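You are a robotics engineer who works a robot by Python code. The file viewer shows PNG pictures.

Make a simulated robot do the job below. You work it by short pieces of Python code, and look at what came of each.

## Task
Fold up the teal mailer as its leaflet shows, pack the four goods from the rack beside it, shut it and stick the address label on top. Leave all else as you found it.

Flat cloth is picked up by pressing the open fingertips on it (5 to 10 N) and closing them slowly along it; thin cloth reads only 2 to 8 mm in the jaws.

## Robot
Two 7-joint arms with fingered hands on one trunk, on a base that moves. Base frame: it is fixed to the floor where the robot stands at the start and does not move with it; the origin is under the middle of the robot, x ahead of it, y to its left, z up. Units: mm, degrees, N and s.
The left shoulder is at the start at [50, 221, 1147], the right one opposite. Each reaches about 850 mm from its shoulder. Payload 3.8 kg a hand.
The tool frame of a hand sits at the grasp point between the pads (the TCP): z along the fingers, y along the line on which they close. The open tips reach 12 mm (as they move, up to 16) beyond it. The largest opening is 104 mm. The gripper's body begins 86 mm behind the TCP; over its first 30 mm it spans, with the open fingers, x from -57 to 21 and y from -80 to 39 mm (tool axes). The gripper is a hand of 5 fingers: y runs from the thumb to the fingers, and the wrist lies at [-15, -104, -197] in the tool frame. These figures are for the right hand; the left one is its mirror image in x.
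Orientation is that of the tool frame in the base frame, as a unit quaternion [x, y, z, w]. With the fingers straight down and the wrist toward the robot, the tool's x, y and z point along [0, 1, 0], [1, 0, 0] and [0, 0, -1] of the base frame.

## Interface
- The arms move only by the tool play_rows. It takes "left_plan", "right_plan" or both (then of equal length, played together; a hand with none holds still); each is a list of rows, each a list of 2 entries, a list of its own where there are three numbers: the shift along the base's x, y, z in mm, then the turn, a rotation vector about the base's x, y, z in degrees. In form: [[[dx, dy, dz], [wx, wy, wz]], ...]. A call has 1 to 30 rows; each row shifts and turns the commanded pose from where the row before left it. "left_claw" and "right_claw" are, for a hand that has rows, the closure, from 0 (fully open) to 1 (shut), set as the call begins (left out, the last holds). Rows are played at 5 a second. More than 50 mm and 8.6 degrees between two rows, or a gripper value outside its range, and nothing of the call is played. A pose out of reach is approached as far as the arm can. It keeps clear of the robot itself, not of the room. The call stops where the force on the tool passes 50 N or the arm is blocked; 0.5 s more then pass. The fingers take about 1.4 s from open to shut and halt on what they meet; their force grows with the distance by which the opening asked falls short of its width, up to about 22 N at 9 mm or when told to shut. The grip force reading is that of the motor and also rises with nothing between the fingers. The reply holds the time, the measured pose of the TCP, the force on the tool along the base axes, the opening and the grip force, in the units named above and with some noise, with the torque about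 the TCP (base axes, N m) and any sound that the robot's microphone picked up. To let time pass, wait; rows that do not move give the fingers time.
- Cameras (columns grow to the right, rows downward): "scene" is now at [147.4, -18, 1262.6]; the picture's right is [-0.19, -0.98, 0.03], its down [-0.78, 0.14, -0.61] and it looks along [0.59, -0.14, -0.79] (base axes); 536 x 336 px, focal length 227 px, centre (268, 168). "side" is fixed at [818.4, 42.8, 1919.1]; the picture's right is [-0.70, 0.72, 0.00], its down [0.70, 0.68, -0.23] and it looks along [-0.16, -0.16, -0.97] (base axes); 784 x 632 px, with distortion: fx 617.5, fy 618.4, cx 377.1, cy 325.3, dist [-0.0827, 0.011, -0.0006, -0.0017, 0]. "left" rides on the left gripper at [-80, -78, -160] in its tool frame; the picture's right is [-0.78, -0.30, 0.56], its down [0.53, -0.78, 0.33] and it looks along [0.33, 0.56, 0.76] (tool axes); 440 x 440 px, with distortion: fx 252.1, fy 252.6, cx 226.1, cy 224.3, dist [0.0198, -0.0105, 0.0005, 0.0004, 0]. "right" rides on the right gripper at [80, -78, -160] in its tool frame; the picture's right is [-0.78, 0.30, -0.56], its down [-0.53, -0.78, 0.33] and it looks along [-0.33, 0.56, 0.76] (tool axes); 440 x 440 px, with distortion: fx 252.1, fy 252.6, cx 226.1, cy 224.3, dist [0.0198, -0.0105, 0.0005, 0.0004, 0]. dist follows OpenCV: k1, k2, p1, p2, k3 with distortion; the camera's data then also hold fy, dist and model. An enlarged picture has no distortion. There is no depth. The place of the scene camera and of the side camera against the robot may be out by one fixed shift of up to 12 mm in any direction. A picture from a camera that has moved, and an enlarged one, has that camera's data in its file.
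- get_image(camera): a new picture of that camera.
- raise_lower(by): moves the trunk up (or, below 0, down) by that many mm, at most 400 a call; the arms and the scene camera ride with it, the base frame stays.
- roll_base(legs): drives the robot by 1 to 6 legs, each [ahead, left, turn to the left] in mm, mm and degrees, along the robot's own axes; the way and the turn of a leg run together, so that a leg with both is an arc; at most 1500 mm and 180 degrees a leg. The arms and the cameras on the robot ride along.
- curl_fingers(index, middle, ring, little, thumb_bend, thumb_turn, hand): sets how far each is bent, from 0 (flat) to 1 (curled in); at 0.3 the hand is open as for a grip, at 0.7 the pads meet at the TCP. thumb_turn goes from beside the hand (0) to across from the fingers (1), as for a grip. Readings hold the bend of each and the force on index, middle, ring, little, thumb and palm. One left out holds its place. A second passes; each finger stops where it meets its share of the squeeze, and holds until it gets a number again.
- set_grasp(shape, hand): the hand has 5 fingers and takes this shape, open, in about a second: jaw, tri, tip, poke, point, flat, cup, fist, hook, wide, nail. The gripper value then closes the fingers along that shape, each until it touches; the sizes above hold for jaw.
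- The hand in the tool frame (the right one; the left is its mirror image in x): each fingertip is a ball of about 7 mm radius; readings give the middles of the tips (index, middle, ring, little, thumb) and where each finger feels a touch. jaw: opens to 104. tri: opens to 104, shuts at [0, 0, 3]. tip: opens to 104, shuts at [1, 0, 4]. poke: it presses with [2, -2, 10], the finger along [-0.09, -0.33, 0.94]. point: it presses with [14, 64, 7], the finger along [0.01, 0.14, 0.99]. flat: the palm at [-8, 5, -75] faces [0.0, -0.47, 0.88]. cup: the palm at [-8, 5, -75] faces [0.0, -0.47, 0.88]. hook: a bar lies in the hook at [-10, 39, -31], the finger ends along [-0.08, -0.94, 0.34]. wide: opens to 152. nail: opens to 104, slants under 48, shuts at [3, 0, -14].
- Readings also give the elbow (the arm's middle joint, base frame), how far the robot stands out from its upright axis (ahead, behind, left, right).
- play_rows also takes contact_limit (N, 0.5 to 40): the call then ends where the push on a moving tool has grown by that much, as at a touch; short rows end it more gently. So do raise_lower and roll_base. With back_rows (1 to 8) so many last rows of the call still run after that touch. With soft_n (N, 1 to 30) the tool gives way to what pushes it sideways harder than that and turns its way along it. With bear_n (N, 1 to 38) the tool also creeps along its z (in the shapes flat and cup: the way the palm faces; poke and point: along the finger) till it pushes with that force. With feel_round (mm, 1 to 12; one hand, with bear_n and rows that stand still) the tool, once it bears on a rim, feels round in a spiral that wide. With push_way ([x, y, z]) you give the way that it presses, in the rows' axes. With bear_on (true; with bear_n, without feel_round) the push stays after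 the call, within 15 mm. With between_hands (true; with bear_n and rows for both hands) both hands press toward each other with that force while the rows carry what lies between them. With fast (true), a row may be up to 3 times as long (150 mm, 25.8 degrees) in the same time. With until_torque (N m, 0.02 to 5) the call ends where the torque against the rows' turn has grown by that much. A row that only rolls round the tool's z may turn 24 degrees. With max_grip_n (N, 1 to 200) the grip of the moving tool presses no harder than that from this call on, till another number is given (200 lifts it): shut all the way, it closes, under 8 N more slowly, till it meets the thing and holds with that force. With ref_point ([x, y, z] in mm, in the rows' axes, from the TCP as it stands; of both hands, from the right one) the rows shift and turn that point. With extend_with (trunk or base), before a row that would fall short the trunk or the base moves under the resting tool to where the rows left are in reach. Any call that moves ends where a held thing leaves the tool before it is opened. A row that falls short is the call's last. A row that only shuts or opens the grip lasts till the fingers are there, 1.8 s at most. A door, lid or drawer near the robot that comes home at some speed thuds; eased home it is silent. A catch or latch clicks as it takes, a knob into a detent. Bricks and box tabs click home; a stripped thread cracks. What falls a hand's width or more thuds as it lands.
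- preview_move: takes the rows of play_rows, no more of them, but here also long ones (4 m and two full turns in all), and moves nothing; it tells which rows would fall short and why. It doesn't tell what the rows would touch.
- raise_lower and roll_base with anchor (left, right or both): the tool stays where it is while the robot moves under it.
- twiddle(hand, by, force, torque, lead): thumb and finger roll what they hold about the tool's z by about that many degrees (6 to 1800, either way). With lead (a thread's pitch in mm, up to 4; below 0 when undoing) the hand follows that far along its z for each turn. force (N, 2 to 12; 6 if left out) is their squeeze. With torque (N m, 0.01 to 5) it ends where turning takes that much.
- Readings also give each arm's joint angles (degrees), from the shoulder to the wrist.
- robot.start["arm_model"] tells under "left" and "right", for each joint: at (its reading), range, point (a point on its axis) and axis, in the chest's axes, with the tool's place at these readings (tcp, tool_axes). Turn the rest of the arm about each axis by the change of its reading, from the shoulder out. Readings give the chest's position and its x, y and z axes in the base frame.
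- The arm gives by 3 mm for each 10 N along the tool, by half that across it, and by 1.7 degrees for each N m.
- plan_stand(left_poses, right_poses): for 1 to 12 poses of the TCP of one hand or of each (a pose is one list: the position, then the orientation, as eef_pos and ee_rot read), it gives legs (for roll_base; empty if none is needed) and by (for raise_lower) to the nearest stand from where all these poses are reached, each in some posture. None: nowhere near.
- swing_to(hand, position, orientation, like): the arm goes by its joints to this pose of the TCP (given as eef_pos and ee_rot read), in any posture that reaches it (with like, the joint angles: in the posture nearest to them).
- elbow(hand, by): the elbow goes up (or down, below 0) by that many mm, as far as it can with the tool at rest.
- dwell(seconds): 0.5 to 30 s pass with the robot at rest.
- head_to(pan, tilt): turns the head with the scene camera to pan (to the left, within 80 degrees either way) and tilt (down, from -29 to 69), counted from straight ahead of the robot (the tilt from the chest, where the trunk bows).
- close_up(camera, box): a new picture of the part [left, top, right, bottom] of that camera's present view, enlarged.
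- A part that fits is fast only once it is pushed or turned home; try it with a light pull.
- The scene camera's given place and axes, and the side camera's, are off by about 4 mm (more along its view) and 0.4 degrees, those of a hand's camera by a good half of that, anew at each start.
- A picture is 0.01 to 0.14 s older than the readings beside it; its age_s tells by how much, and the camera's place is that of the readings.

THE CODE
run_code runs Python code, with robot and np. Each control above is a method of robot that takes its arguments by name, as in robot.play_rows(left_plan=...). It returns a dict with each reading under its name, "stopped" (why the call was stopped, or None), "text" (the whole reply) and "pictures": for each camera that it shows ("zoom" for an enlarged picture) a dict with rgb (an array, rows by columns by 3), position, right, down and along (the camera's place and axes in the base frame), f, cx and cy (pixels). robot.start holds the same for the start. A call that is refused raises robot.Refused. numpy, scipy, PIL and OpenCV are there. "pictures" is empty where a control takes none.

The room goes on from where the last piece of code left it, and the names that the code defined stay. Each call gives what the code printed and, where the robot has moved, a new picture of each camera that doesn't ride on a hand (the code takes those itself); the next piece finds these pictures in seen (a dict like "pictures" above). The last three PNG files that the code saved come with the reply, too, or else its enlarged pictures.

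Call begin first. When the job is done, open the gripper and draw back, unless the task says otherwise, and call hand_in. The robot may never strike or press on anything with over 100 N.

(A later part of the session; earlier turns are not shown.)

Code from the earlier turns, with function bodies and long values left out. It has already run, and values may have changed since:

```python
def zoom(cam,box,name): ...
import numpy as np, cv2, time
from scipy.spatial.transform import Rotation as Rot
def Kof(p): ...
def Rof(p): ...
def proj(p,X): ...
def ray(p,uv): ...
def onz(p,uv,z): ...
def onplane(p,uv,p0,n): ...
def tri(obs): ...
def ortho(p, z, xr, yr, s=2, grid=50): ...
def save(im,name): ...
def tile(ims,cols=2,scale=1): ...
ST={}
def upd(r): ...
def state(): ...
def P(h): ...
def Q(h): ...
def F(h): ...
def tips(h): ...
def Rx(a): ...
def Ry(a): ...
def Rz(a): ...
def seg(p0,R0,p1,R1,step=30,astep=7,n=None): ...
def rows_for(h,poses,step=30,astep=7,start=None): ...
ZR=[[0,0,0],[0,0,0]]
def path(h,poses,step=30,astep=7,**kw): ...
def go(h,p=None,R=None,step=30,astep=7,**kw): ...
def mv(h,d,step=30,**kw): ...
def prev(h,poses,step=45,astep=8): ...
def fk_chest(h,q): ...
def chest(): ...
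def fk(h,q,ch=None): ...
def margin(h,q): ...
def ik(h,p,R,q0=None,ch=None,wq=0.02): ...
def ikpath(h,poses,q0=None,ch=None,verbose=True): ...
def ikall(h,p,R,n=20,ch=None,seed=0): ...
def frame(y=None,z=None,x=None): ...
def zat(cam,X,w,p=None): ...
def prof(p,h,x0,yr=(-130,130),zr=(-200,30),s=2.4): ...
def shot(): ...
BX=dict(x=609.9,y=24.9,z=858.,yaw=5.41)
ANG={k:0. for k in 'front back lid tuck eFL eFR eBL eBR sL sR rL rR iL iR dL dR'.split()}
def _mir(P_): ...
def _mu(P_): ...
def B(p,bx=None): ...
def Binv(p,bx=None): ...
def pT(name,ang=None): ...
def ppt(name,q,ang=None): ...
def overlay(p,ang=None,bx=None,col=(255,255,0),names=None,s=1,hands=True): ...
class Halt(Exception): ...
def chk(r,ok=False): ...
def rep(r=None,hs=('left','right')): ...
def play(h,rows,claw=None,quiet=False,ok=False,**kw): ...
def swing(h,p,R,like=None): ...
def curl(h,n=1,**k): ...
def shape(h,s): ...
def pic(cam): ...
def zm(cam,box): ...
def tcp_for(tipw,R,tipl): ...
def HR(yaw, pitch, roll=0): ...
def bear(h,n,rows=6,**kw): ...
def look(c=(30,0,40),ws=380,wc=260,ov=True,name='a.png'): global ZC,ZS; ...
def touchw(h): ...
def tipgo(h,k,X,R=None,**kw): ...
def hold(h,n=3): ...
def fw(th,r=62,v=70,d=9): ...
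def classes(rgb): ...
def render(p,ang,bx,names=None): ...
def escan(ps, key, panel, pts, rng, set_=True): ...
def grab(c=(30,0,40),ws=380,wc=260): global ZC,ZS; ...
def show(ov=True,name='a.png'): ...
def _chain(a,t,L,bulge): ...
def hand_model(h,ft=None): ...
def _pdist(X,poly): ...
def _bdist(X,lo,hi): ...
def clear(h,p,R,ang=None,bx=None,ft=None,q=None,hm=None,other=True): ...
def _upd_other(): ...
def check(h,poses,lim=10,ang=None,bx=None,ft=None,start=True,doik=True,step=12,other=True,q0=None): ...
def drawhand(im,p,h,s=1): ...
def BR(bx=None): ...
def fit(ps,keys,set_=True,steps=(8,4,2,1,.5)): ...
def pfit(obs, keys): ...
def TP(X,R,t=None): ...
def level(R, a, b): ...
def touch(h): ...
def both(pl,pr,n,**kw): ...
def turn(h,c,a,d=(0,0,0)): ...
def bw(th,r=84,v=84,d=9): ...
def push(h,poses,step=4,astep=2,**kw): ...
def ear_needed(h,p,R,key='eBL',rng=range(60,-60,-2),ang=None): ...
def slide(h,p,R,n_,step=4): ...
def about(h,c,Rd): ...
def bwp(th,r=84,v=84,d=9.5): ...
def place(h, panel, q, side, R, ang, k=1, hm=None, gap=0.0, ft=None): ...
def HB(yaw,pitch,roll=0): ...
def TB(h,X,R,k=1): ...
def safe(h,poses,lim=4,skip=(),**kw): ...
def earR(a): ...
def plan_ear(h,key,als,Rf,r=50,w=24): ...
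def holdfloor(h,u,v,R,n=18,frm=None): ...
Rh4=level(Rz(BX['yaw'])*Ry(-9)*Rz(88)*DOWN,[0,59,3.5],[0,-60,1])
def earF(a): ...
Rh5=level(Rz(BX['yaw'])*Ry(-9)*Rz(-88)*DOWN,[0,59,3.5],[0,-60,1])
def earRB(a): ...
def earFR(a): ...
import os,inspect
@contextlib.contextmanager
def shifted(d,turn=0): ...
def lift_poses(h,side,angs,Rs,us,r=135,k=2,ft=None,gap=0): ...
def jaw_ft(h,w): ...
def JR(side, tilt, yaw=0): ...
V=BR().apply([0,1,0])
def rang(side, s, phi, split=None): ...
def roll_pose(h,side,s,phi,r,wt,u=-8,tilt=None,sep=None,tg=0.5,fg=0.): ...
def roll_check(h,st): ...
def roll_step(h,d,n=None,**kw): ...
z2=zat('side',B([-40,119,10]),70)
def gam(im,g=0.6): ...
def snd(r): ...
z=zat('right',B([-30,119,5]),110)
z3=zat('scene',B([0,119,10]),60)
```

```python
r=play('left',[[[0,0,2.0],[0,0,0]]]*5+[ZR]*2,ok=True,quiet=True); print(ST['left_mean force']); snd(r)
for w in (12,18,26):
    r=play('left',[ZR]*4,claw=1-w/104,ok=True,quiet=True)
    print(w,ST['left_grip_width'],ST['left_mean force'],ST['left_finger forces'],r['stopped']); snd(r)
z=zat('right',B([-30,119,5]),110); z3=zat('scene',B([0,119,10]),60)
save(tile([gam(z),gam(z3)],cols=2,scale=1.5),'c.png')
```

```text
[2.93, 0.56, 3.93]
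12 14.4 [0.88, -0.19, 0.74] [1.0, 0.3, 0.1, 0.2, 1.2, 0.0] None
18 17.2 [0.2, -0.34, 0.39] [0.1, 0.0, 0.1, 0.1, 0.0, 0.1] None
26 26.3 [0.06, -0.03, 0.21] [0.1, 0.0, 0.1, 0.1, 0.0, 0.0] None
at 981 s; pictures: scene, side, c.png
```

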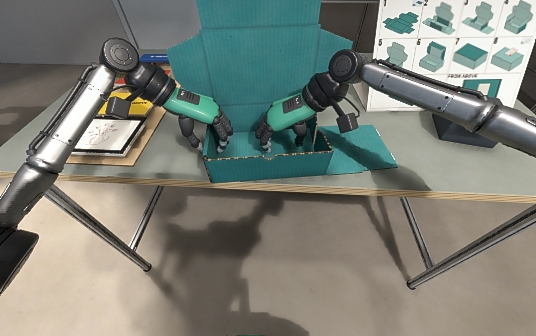

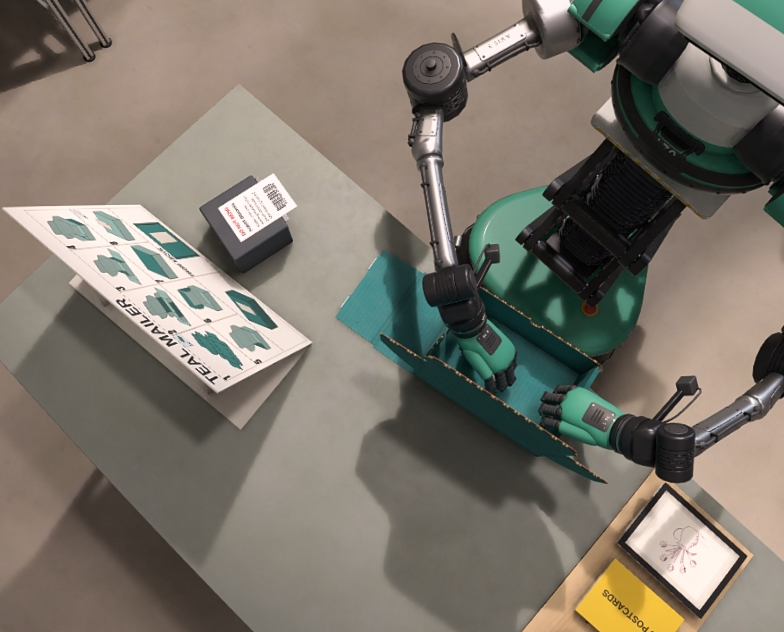

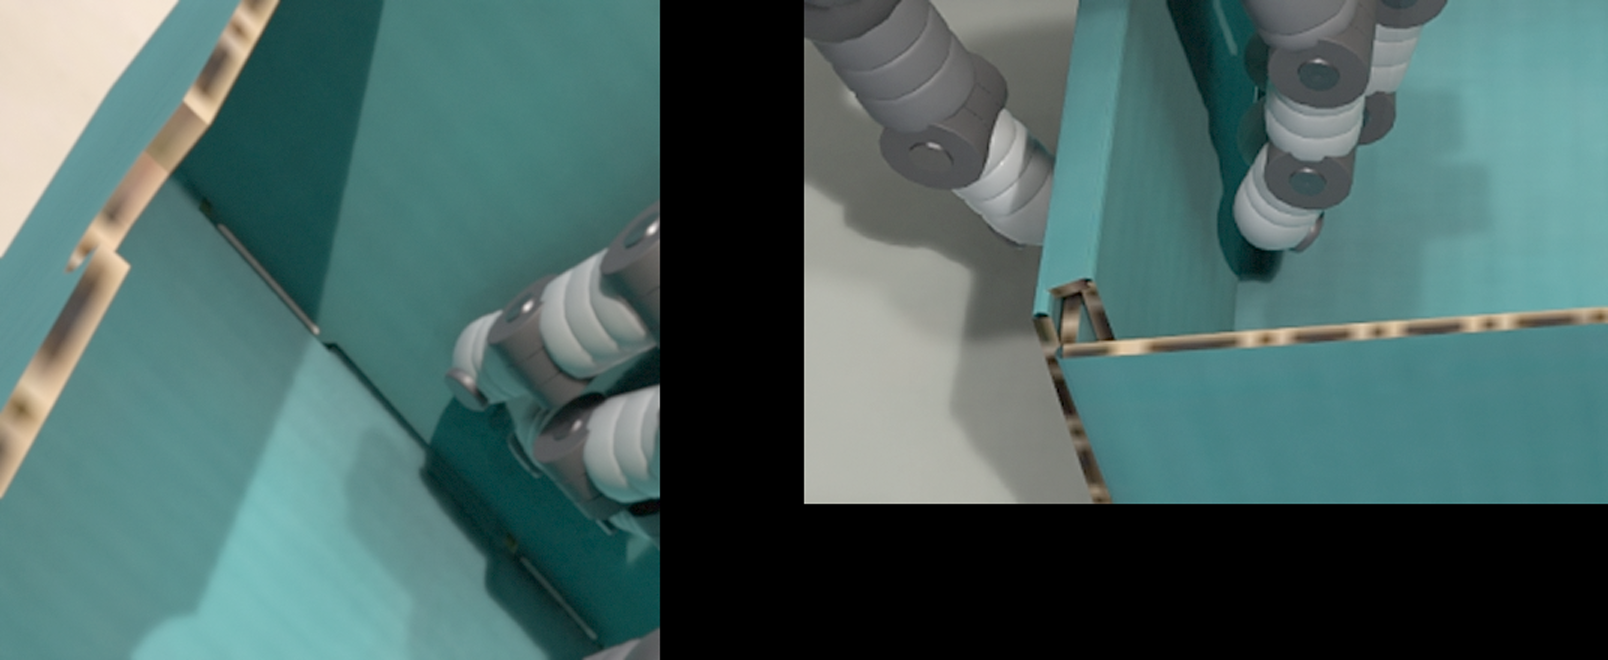

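```python
ANG.update(sL=90,rL=90,iL=90,eFL=90,eBL=90,front=84)
R=Q('left')
pt=P('left')+[0,0,-17]
check('left',[(pt,R)],lim=12)
r=go('left',pt,R,step=4,contact_limit=4,ok=True); snd(r)
for w in (10,0):
    r=play('left',[ZR]*5,claw=1-w/104,ok=True,quiet=True)
    print(w,Binv(P('left')).round(1),ST['left_grip_width'],ST['left_mean force'],ST['left_finger forces'],r['stopped']); snd(r)
z=zat('right',B([-30,119,5]),110); z3=zat('scene',B([0,119,10]),60)
save(tile([gam(z),gam(z3)],cols=2,scale=1.5),'c.png')
```

```text
0 [527. 211. 870.] q [45, 38, -23, 95, 81, -89, -50] err 0 marg 26 floor:index_tip 8 eBL:middle_tip 9 eFL:index_tip 8 sL:palm 11 rL:little0 6 iL:index_tip 4 table:thumb_tip 8
l p [528.5 210.1 866. ] F [ 0.   0.  -0.4] w 26.3 ff [0.0, 0.1, 0.0, 0.0, 0.0, 0.0] q [45, 38, -23, 95, 80, -89, -51]
10 [ -6.9 126.5  15.6] 10.5 [0.17, -1.68, 0.05] [1.4, 0.0, 1.0, 1.0, 0.7, 0.0] None
0 [ -7.2 126.9  15.3] 7.9 [0.01, -2.64, -0.03] [10.8, 4.4, 2.9, 1.8, 17.6, 0.0] None
at 986 s; pictures: scene, side, c.png
```

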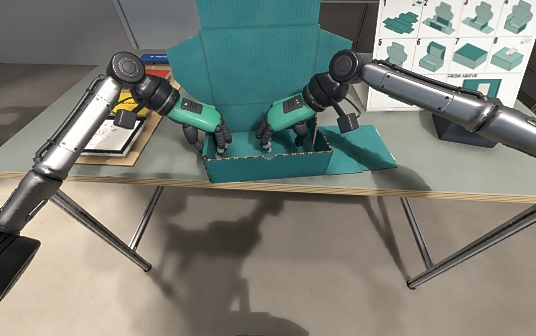

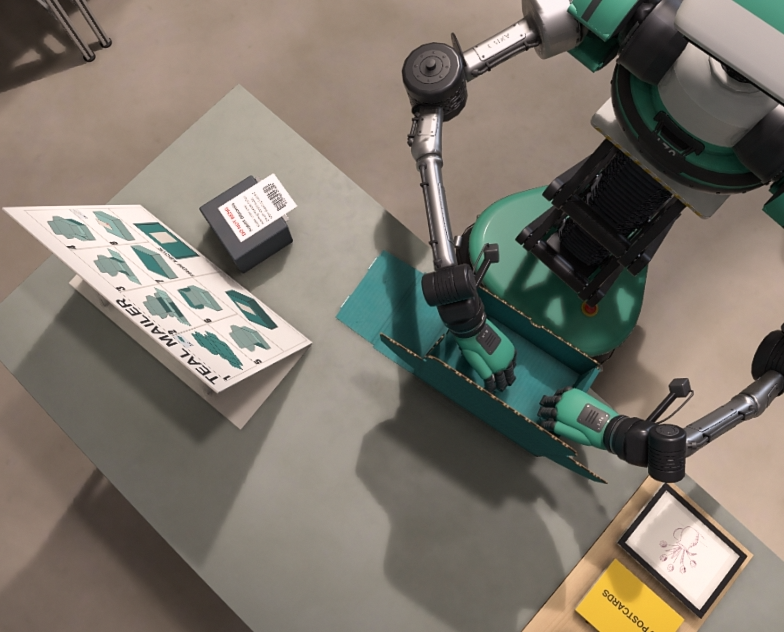

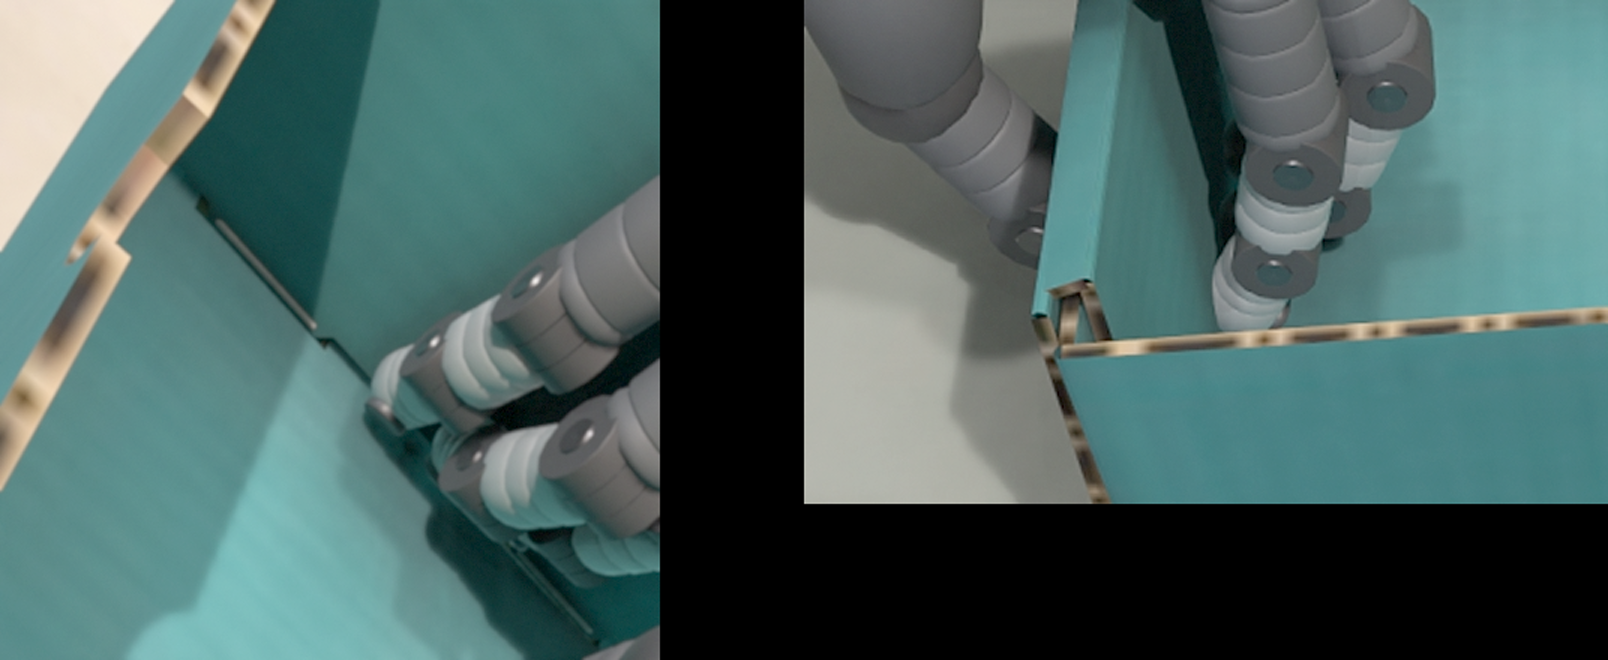

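```python
mv('right',[0,0,20],step=8,ok=True)
ps_=[(B([0,-36,130]),Rh4),(B([-40,-200,150]),Rh4)]
safe('right',ps_,lim=5)
ps=grab([0,0,40],420,330); fit(ps,['x','y','yaw']); escan(ps,'front','front',[(-163,-120),(-163,120)],(76,92))
NB=dict(BX); NB.update(x=557,y=40,yaw=-9.5)
def carry(h,NB,dz=0):
    D=BR(NB)*BR().inv(); return B(Binv(P(h)),NB)+[0,0,dz], D*Q(h)
pn,Rn=carry('left',NB)
ikpath('left',[(pn,Rn)]); prev('left',[(pn,Rn)])
print(B(ppt('iR',[[-76,-293.6],[76,-293.6]]),NB), B([[-82.5,126.7,0],[-82.5,-126.7,0]],NB))
show(True)
```

```text
r p [564.3  52.  874. ] F [-0.3 -0.2  0. ] w 46.5 ff [0.0, 0.0, 0.1, 0.1, 0.0, 0.0] q [85, 27, -79, 80, 102, -61, -56]
0 [563.  51. 982.]  
1 [ 551. -118. 1002.]  
r p [ 549.6 -120.8 1002.7] F [-0.7 -1.1  0.1] w 47.0 ff [0.0, 0.1, 0.0, 0.0, 0.0, 0.0] q [92, 50, -69, 89, 114, -79, -63]
fit x=563.5 y=88.0 yaw=11.0
front edge fit 85.0 per camera [85.  82.5] [148.3 142.7]
[568. 165. 867.] q [ 61  25 -32  71  81 -99 -71] err 0.0 0.0 marg 16 elbow [299. 362. 977.] wrist [ 605.  273. 1060.]
every row is in reach
left fingertips at the last pose, as now bent (base frame): [[558.0, 158.0, 863.0], [575.0, 154.0, 863.0], [591.0, 152.0, 866.0], [606.0, 149.0, 878.0], [567.0, 174.0, 864.0]]
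[[ 433.6 -237.   852. ]
 [ 583.5 -262.1  852. ]] [[496.5 178.6 852. ]
 [454.7 -71.3 852. ]]
at 990 s; pictures: scene, side, a.png
```

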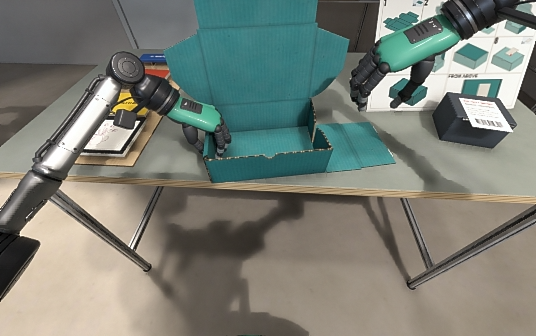

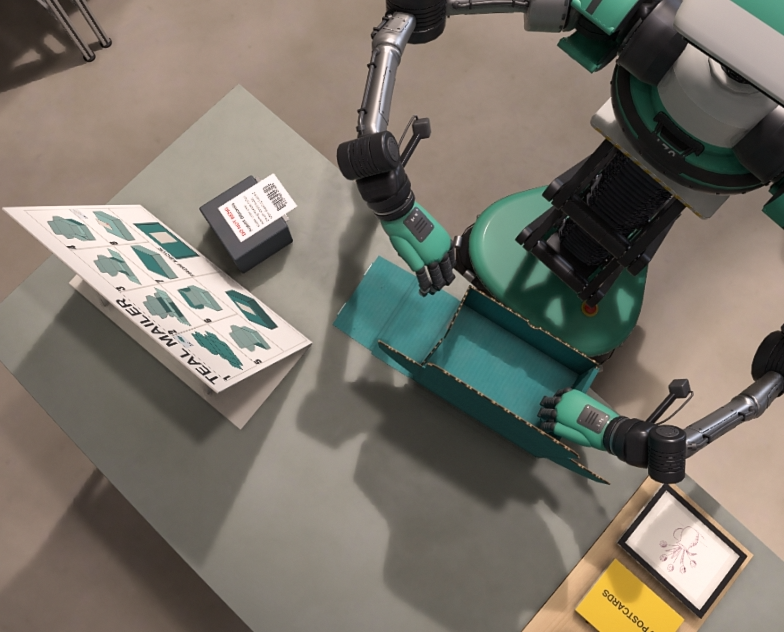

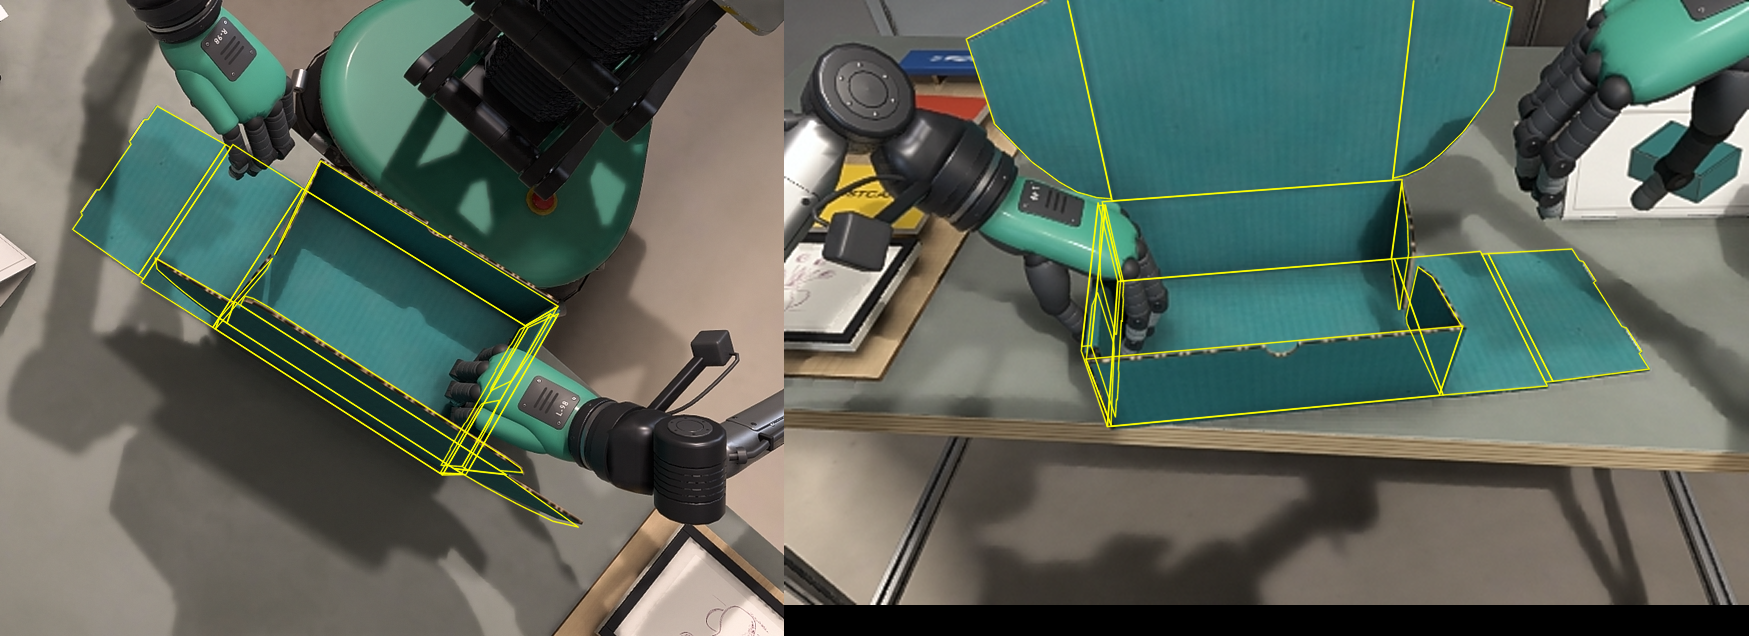

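```python
safe('right',[(np.array([480,-230,1010]),HR(45,35))],lim=10)
NB=dict(BX); NB.update(x=560,y=40,yaw=-9.5)
pn,Rn=carry('left',NB)
r=go('left',pn,Rn,step=6,astep=2,contact_limit=8,ok=True)
BX.update(NB)
ps=grab([0,0,40],420,330); fit(ps,['x','y','yaw']); show(True)
```

```text
0 [ 480. -230. 1010.]  
r p [ 482.7 -226.6 1010.4] F [0.2 0.1 0.9] w 47.0 ff [0.0, 0.0, 0.1, 0.1, 0.0, 0.0] q [87, 85, -66, 118, 104, -60, -13]
l p [569.8 165.6 866.7] F [-0.8 -0.3  1.3] w 6.9 ff [12.5, 2.4, 3.2, 1.6, 19.9, 0.0] q [61, 25, -33, 71, 82, -98, -71]
fit x=561.0 y=39.0 yaw=-7.7
at 995 s; pictures: scene, side, a.png
```

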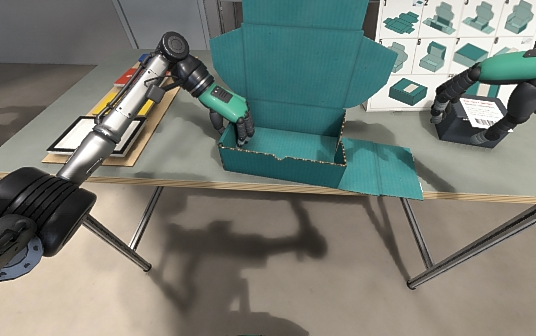

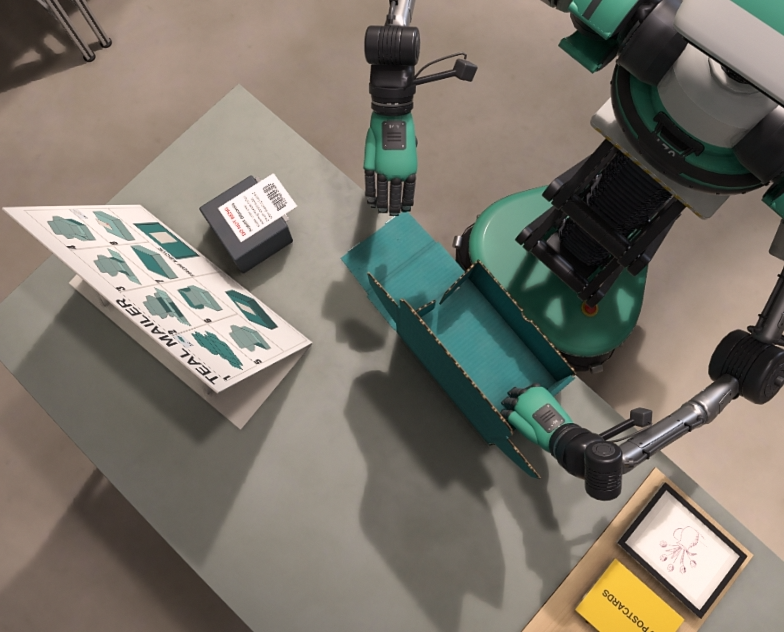

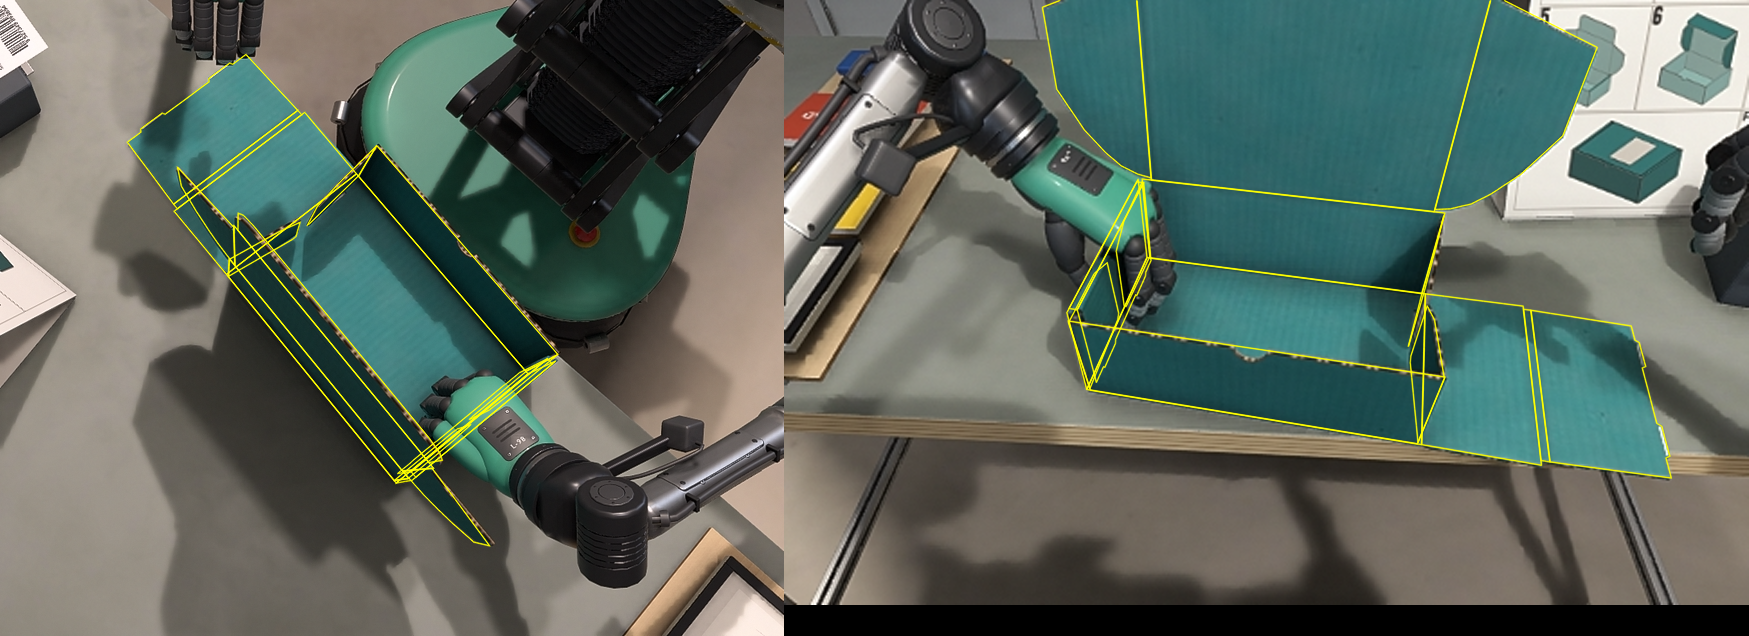

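```python
NB=dict(BX); NB.update(yaw=-9.8)
pn,Rn=carry('left',NB)
r=go('left',pn,Rn,step=3,astep=1,contact_limit=8,ok=True); BX.update(NB)
r=play('left',[ZR]*4,claw=1-30/104,ok=True); 
r=mv('left',[0,0,105],step=10,contact_limit=3,ok=True)
r=play('left',[ZR]*3,claw=0.55,ok=True)
print(Rh5.as_matrix())
Rh5b=Rot.from_matrix(np.diag([1,-1,1.])@Rh4.as_matrix()@np.diag([-1,1,1.]))
print(Rh5b.as_matrix())
safe('left',[(B([2,36,125]),Rh5b)],lim=8)
r=upd(robot.roll_base(legs=[[0,55,0]],anchor='both')); rep(r); print(ST['chest position'])
r=upd(robot.head_to(pan=-5,tilt=40))
ps=grab([0,0,40],420,330); fit(ps,['x','y','yaw']); show(True)
z=zat('left',B([0,119,30]),300); save(gam(z),'b.png')
```

```text
l p [572.1 165.8 865.8] F [0.5 0.5 1.3] w 7.6 ff [14.8, 4.4, 2.9, 0.9, 20.6, 0.0] q [62, 24, -33, 68, 82, -99, -73]
l p [572.4 165.7 865.6] F [ 0.   0.6 -0.6] w 30.7 ff [0.0, 0.0, 0.0, 0.0, 0.0, 0.0] q [62, 24, -33, 69, 82, -99, -73]
l p [573.8 165.1 971.2] F [-0.5  0.   0.4] w 30.7 ff [0.0, 0.1, 0.1, 0.1, 0.0, 0.0] q [73, 24, -34, 70, 87, -106, -65]
l p [573.9 165.  971.1] F [-0.4 -0.3 -0.3] w 47.1 ff [0.1, 0.0, 0.0, 0.1, 0.0, 0.1] q [73, 24, -34, 70, 87, -106, -65]
[[ 1.   0.2  0.2]
 [ 0.2 -1.   0. ]
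 [ 0.2  0.  -1. ]]
[[ 1.  -0.1  0.2]
 [-0.1 -1.  -0. ]
 [ 0.2  0.  -1. ]]
0 [569.  74. 977.]  
l p [567.   76.5 979.1] F [-0.4  0.8 -0.2] w 47.3 ff [0.0, 0.0, 0.1, 0.1, 0.1, 0.0] q [70, 21, -37, 83, 81, -94, -54]
l p [567.   76.2 979.3] F [-0.1  0.6 -0.5] w 47.3 ff [0.1, 0.1, 0.1, 0.0, 0.0, 0.0] q [72, 14, -40, 80, 77, -91, -51]
r p [ 483.  -226.9 1009.9] F [ 0.1  0.7 -0.2] w 47.0 ff [0.0, 0.1, 0.1, 0.1, 0.1, 0.0] q [86, 90, -65, 113, 111, -61, -24]
[31.2, 88.2, 1132.8]
fit x=569.0 y=39.0 yaw=-7.9
at 1009 s; pictures: scene, side, a.png, b.png
```

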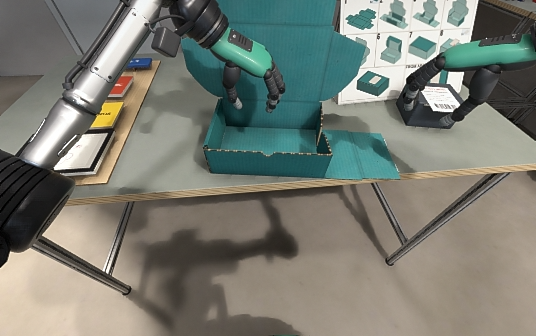

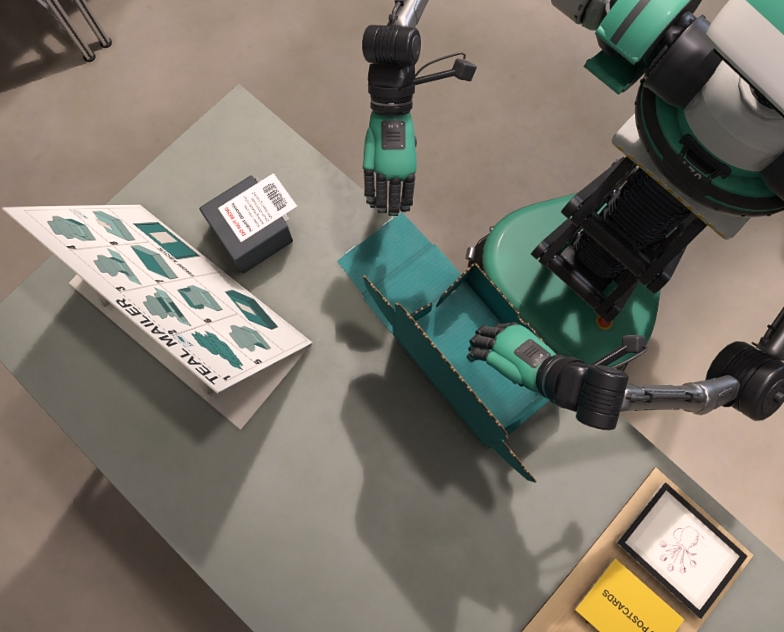

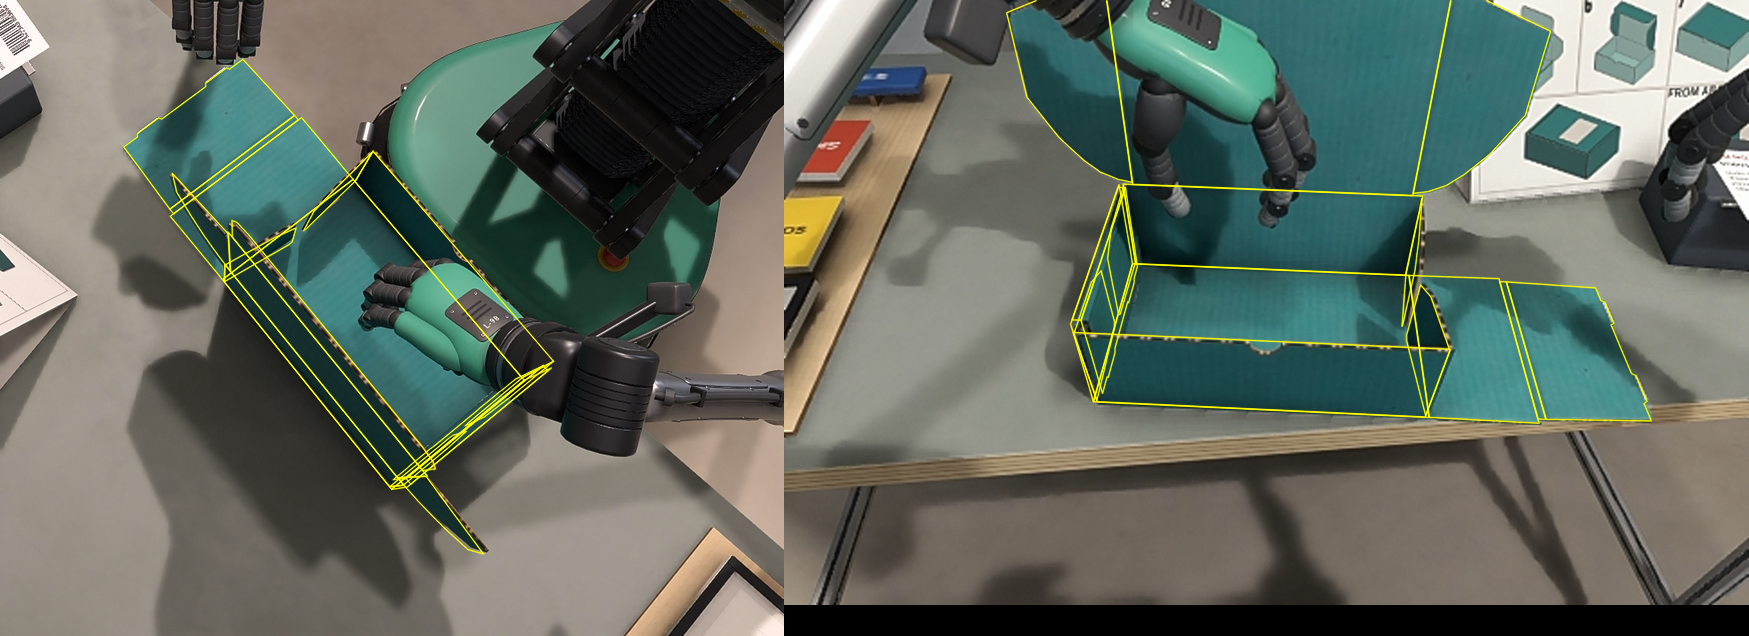

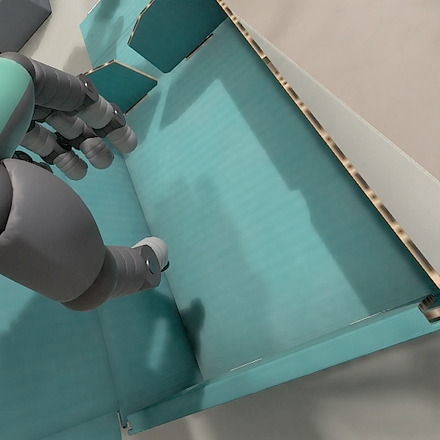

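```python
R=JR('L',0)
safe('left',[(B([-8,123.5,125]),R)],lim=8)
play('left',[ZR]*2,claw=1-32/104)
safe('left',[(B([-8,123.5,45]),R)],lim=3,step=12)
play('left',[ZR]*6,claw=1.0,max_grip_n=8,ok=True)
NB=dict(BX); NB.update(x=557,yaw=-9.5)
pn,Rn=carry('left',NB)
r=go('left',pn,Rn,step=3,astep=1,contact_limit=8,ok=True); BX.update(NB)
r=play('left',[ZR]*4,claw=1-32/104,max_grip_n=200,ok=True)
ps=grab([0,0,40],420,330); fit(ps,['x','y','yaw']); show(True)
print(B(ppt('iR',[[-76,-293.6]])))
```

```text
0 [578. 162. 977.]  
l p [578.3 160.9 977.3] F [ 0.8 -0.6 -0.8] w 47.3 ff [0.1, 0.1, 0.0, 0.1, 0.0, 0.0] q [75, 19, -37, 70, 84, -101, -57]
l p [579.8 161.4 977.7] F [-0.2 -0.5 -0.2] w 31.5 ff [0.0, 0.0, 0.1, 0.0, 0.0, 0.1] q [75, 19, -37, 70, 84, -101, -57]
0 [578. 162. 897.]  
l p [576.7 162.5 898.3] F [-0.6  0.3 -1. ] w 31.4 ff [0.0, 0.0, 0.0, 0.1, 0.0, 0.0] q [67, 20, -38, 72, 80, -95, -61]
l p [576.6 162.1 897.5] F [0.5 0.3 0.4] w 1.9 ff [3.8, 1.8, 2.1, 0.6, 8.1, 0.0] q [67, 20, -38, 72, 80, -95, -61]
l p [569.1 162.6 897.6] F [0.5 0.4 0. ] w 1.9 ff [5.4, 1.5, 1.3, 0.0, 8.1, 0.0] q [66, 21, -38, 74, 81, -96, -61]
l p [569.2 162.6 898. ] F [ 0.6 -0.6  0.5] w 31.2 ff [0.0, 0.0, 0.1, 0.0, 0.0, 0.1] q [66, 21, -38, 74, 81, -96, -61]
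fit x=572.5 y=38.0 yaw=-2.9
[[ 481.7 -251.4  852. ]]
at 1019 s; pictures: scene, side, a.png
```

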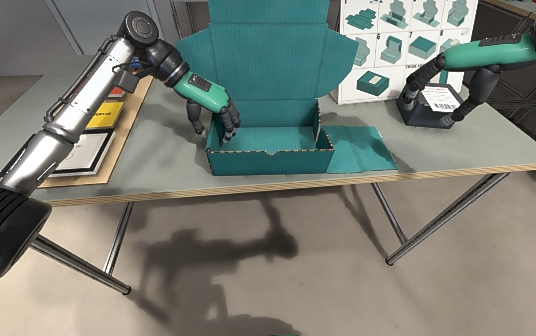

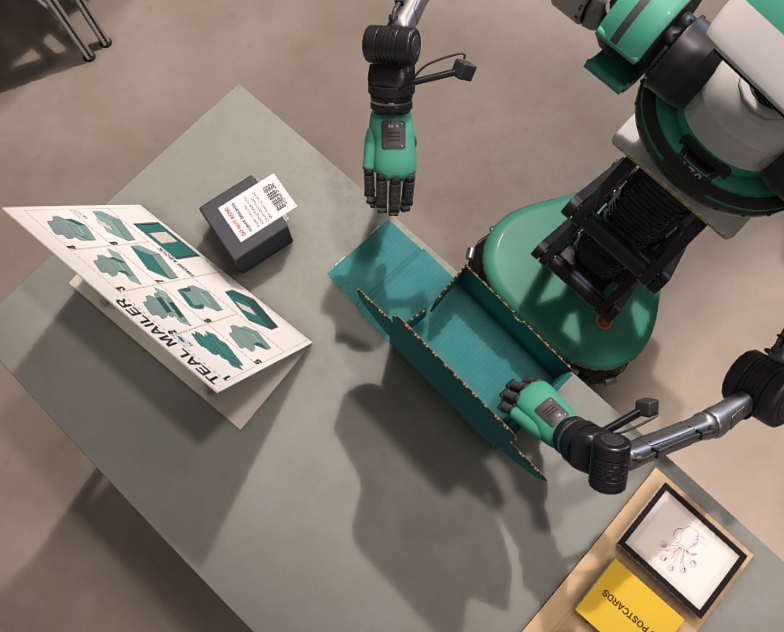

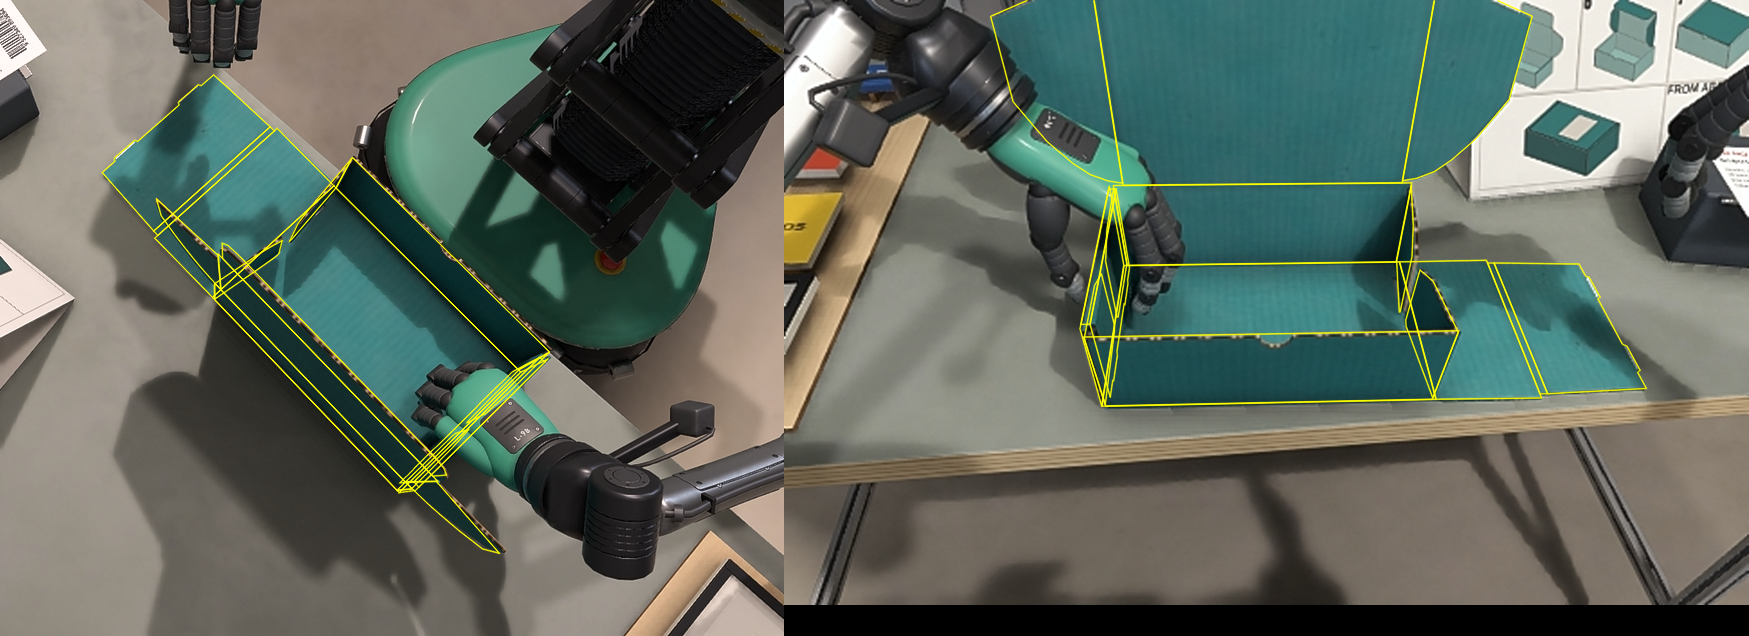

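```python
R=JR('L',0,yaw=-4)
go('left',B([-8,123.5,32]),R,step=5,ok=True)
play('left',[ZR]*6,claw=1.0,ok=True)
for it in range(2):
    ps=grab([0,0,40],420,330); fit(ps,['x','y','yaw'])
    NB=dict(BX); NB.update(x=557,y=40,yaw=-10.5)
    pn,Rn=carry('left',NB)
    r=go('left',pn,Rn,step=3,astep=1,contact_limit=8,ok=True); BX.update(NB)
ps=grab([0,0,40],420,330); fit(ps,['x','y','yaw'])
r=play('left',[ZR]*4,claw=1-32/104,ok=True)
ps=grab([0,0,40],420,330); fit(ps,['x','y','yaw']); show(True)
print(B(ppt('iR',[[-76,-293.6]])))
```

```text
l p [571.8 163.2 883.3] F [ 0.   0.6 -0.2] w 31.2 ff [0.1, 0.0, 0.1, 0.1, 0.1, 0.1] q [64, 21, -38, 74, 80, -94, -61]
l p [571.6 162.9 883.6] F [0.1 0.4 0.7] w 1.8 ff [12.9, 5.0, 3.0, 0.0, 20.2, 0.0] q [64, 21, -38, 74, 80, -94, -61]
fit x=577.5 y=38.0 yaw=-0.4
l p [571.  163.5 883.3] F [-0.1  0.4  1. ] w 1.0 ff [13.8, 4.9, 3.2, 0.0, 21.8, 0.1] q [68, 19, -40, 67, 82, -99, -71]
fit x=561.0 y=39.0 yaw=-8.6
l p [571.9 164.4 884.4] F [-0.3 -0.5  0.8] w 1.0 ff [15.2, 4.1, 2.0, 0.0, 21.5, 0.0] q [68, 18, -40, 66, 82, -100, -73]
fit x=560.5 y=40.0 yaw=-8.4
l p [570.1 164.4 883.9] F [0. 0. 0.] w 31.8 ff [0.1, 0.1, 0.1, 0.1, 0.1, 0.0] q [68, 19, -40, 66, 82, -100, -73]
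fit x=560.5 y=40.0 yaw=-8.4
[[ 442.4 -239.3  852. ]]
at 1027 s; pictures: scene, side, a.png
```

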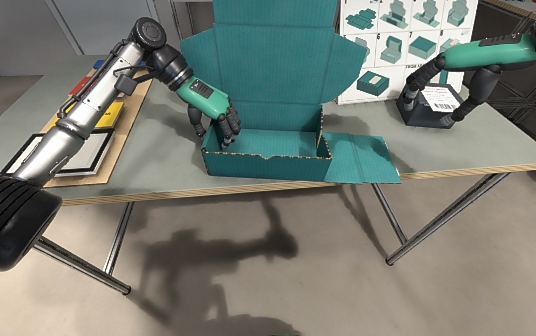

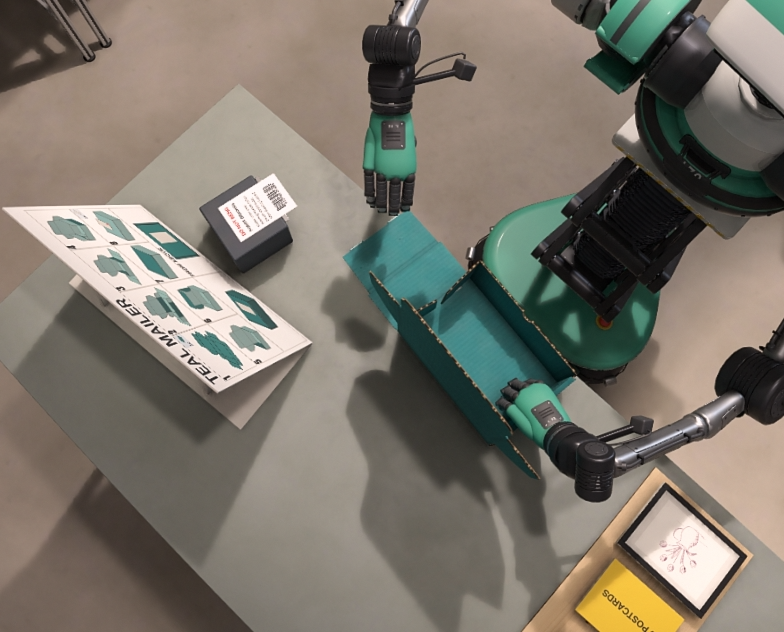

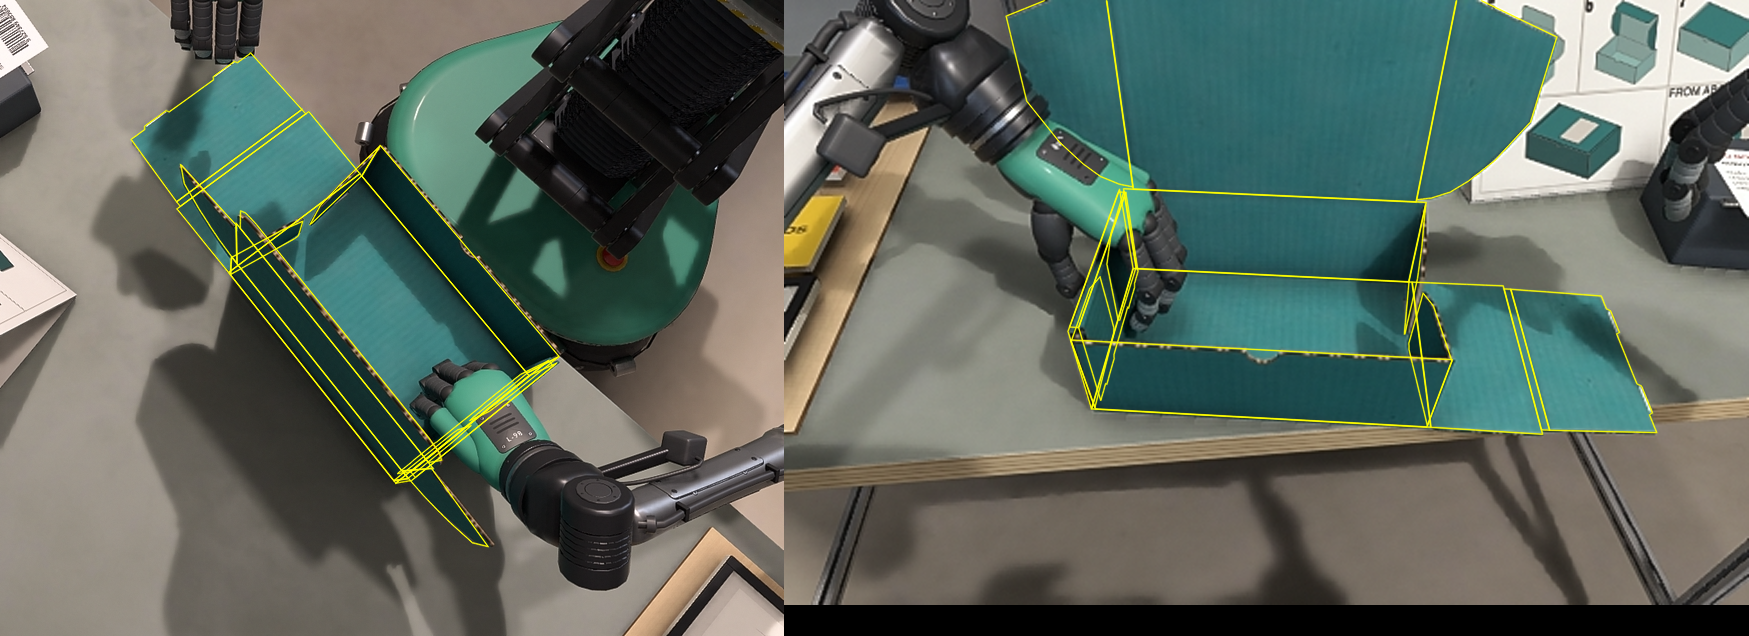

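```python
r=mv('left',[0,0,90],step=10,contact_limit=3,ok=True)
r=play('left',[ZR]*3,claw=0.55,ok=True)
Rh5b=Rz(BX['yaw']+9.8)*Rot.from_matrix(np.diag([1,-1,1.])@Rh4.as_matrix()@np.diag([-1,1,1.]))
safe('left',[(B([2,36,125]),Rh5b)],lim=8)
z3=zat('scene',B([0,119,40]),70); z2=zat('left',B([0,119,30]),260)
save(tile([gam(z3),gam(z2)],scale=1.5),'b.png')
shape('right','flat'); print(ST['right_fingertips'])
ps_=[(np.array([520,-260,1030]),HR(25,25)),(np.array([600,-270,1040]),HR(10,25))]
check('right',ps_,lim=40)
```

```text
l p [570.2 163.6 972.9] F [-0.7 -0.4 -0.4] w 31.8 ff [0.1, 0.1, 0.0, 0.0, 0.1, 0.0] q [78, 19, -40, 66, 88, -105, -66]
l p [570.2 163.6 972.4] F [-0.6  0.4  0. ] w 45.8 ff [0.0, 0.0, 0.0, 0.1, 0.0, 0.0] q [78, 18, -40, 66, 88, -105, -66]
0 [568.  75. 977.]  
l p [569.2  74.8 977.9] F [ 0.2  0.4 -0.2] w 45.7 ff [0.0, 0.0, 0.1, 0.1, 0.0, 0.0] q [73, 15, -42, 81, 77, -90, -49]
[[12.0, 93.0, -20.7], [-10.5, 104.3, -17.1], [-32.0, 93.9, -19.7], [-53.9, 72.2, -31.9], [47.1, 53.8, -45.7]]
0 [ 520. -260. 1030.] q [85, 95, -66, 115, 100, -46, -6] err 0 marg 29 
1 [ 600. -270. 1040.] q [88, 80, -65, 104, 77, -53, 17] err 0 marg 34
at 1035 s; pictures: scene, side, b.png
```

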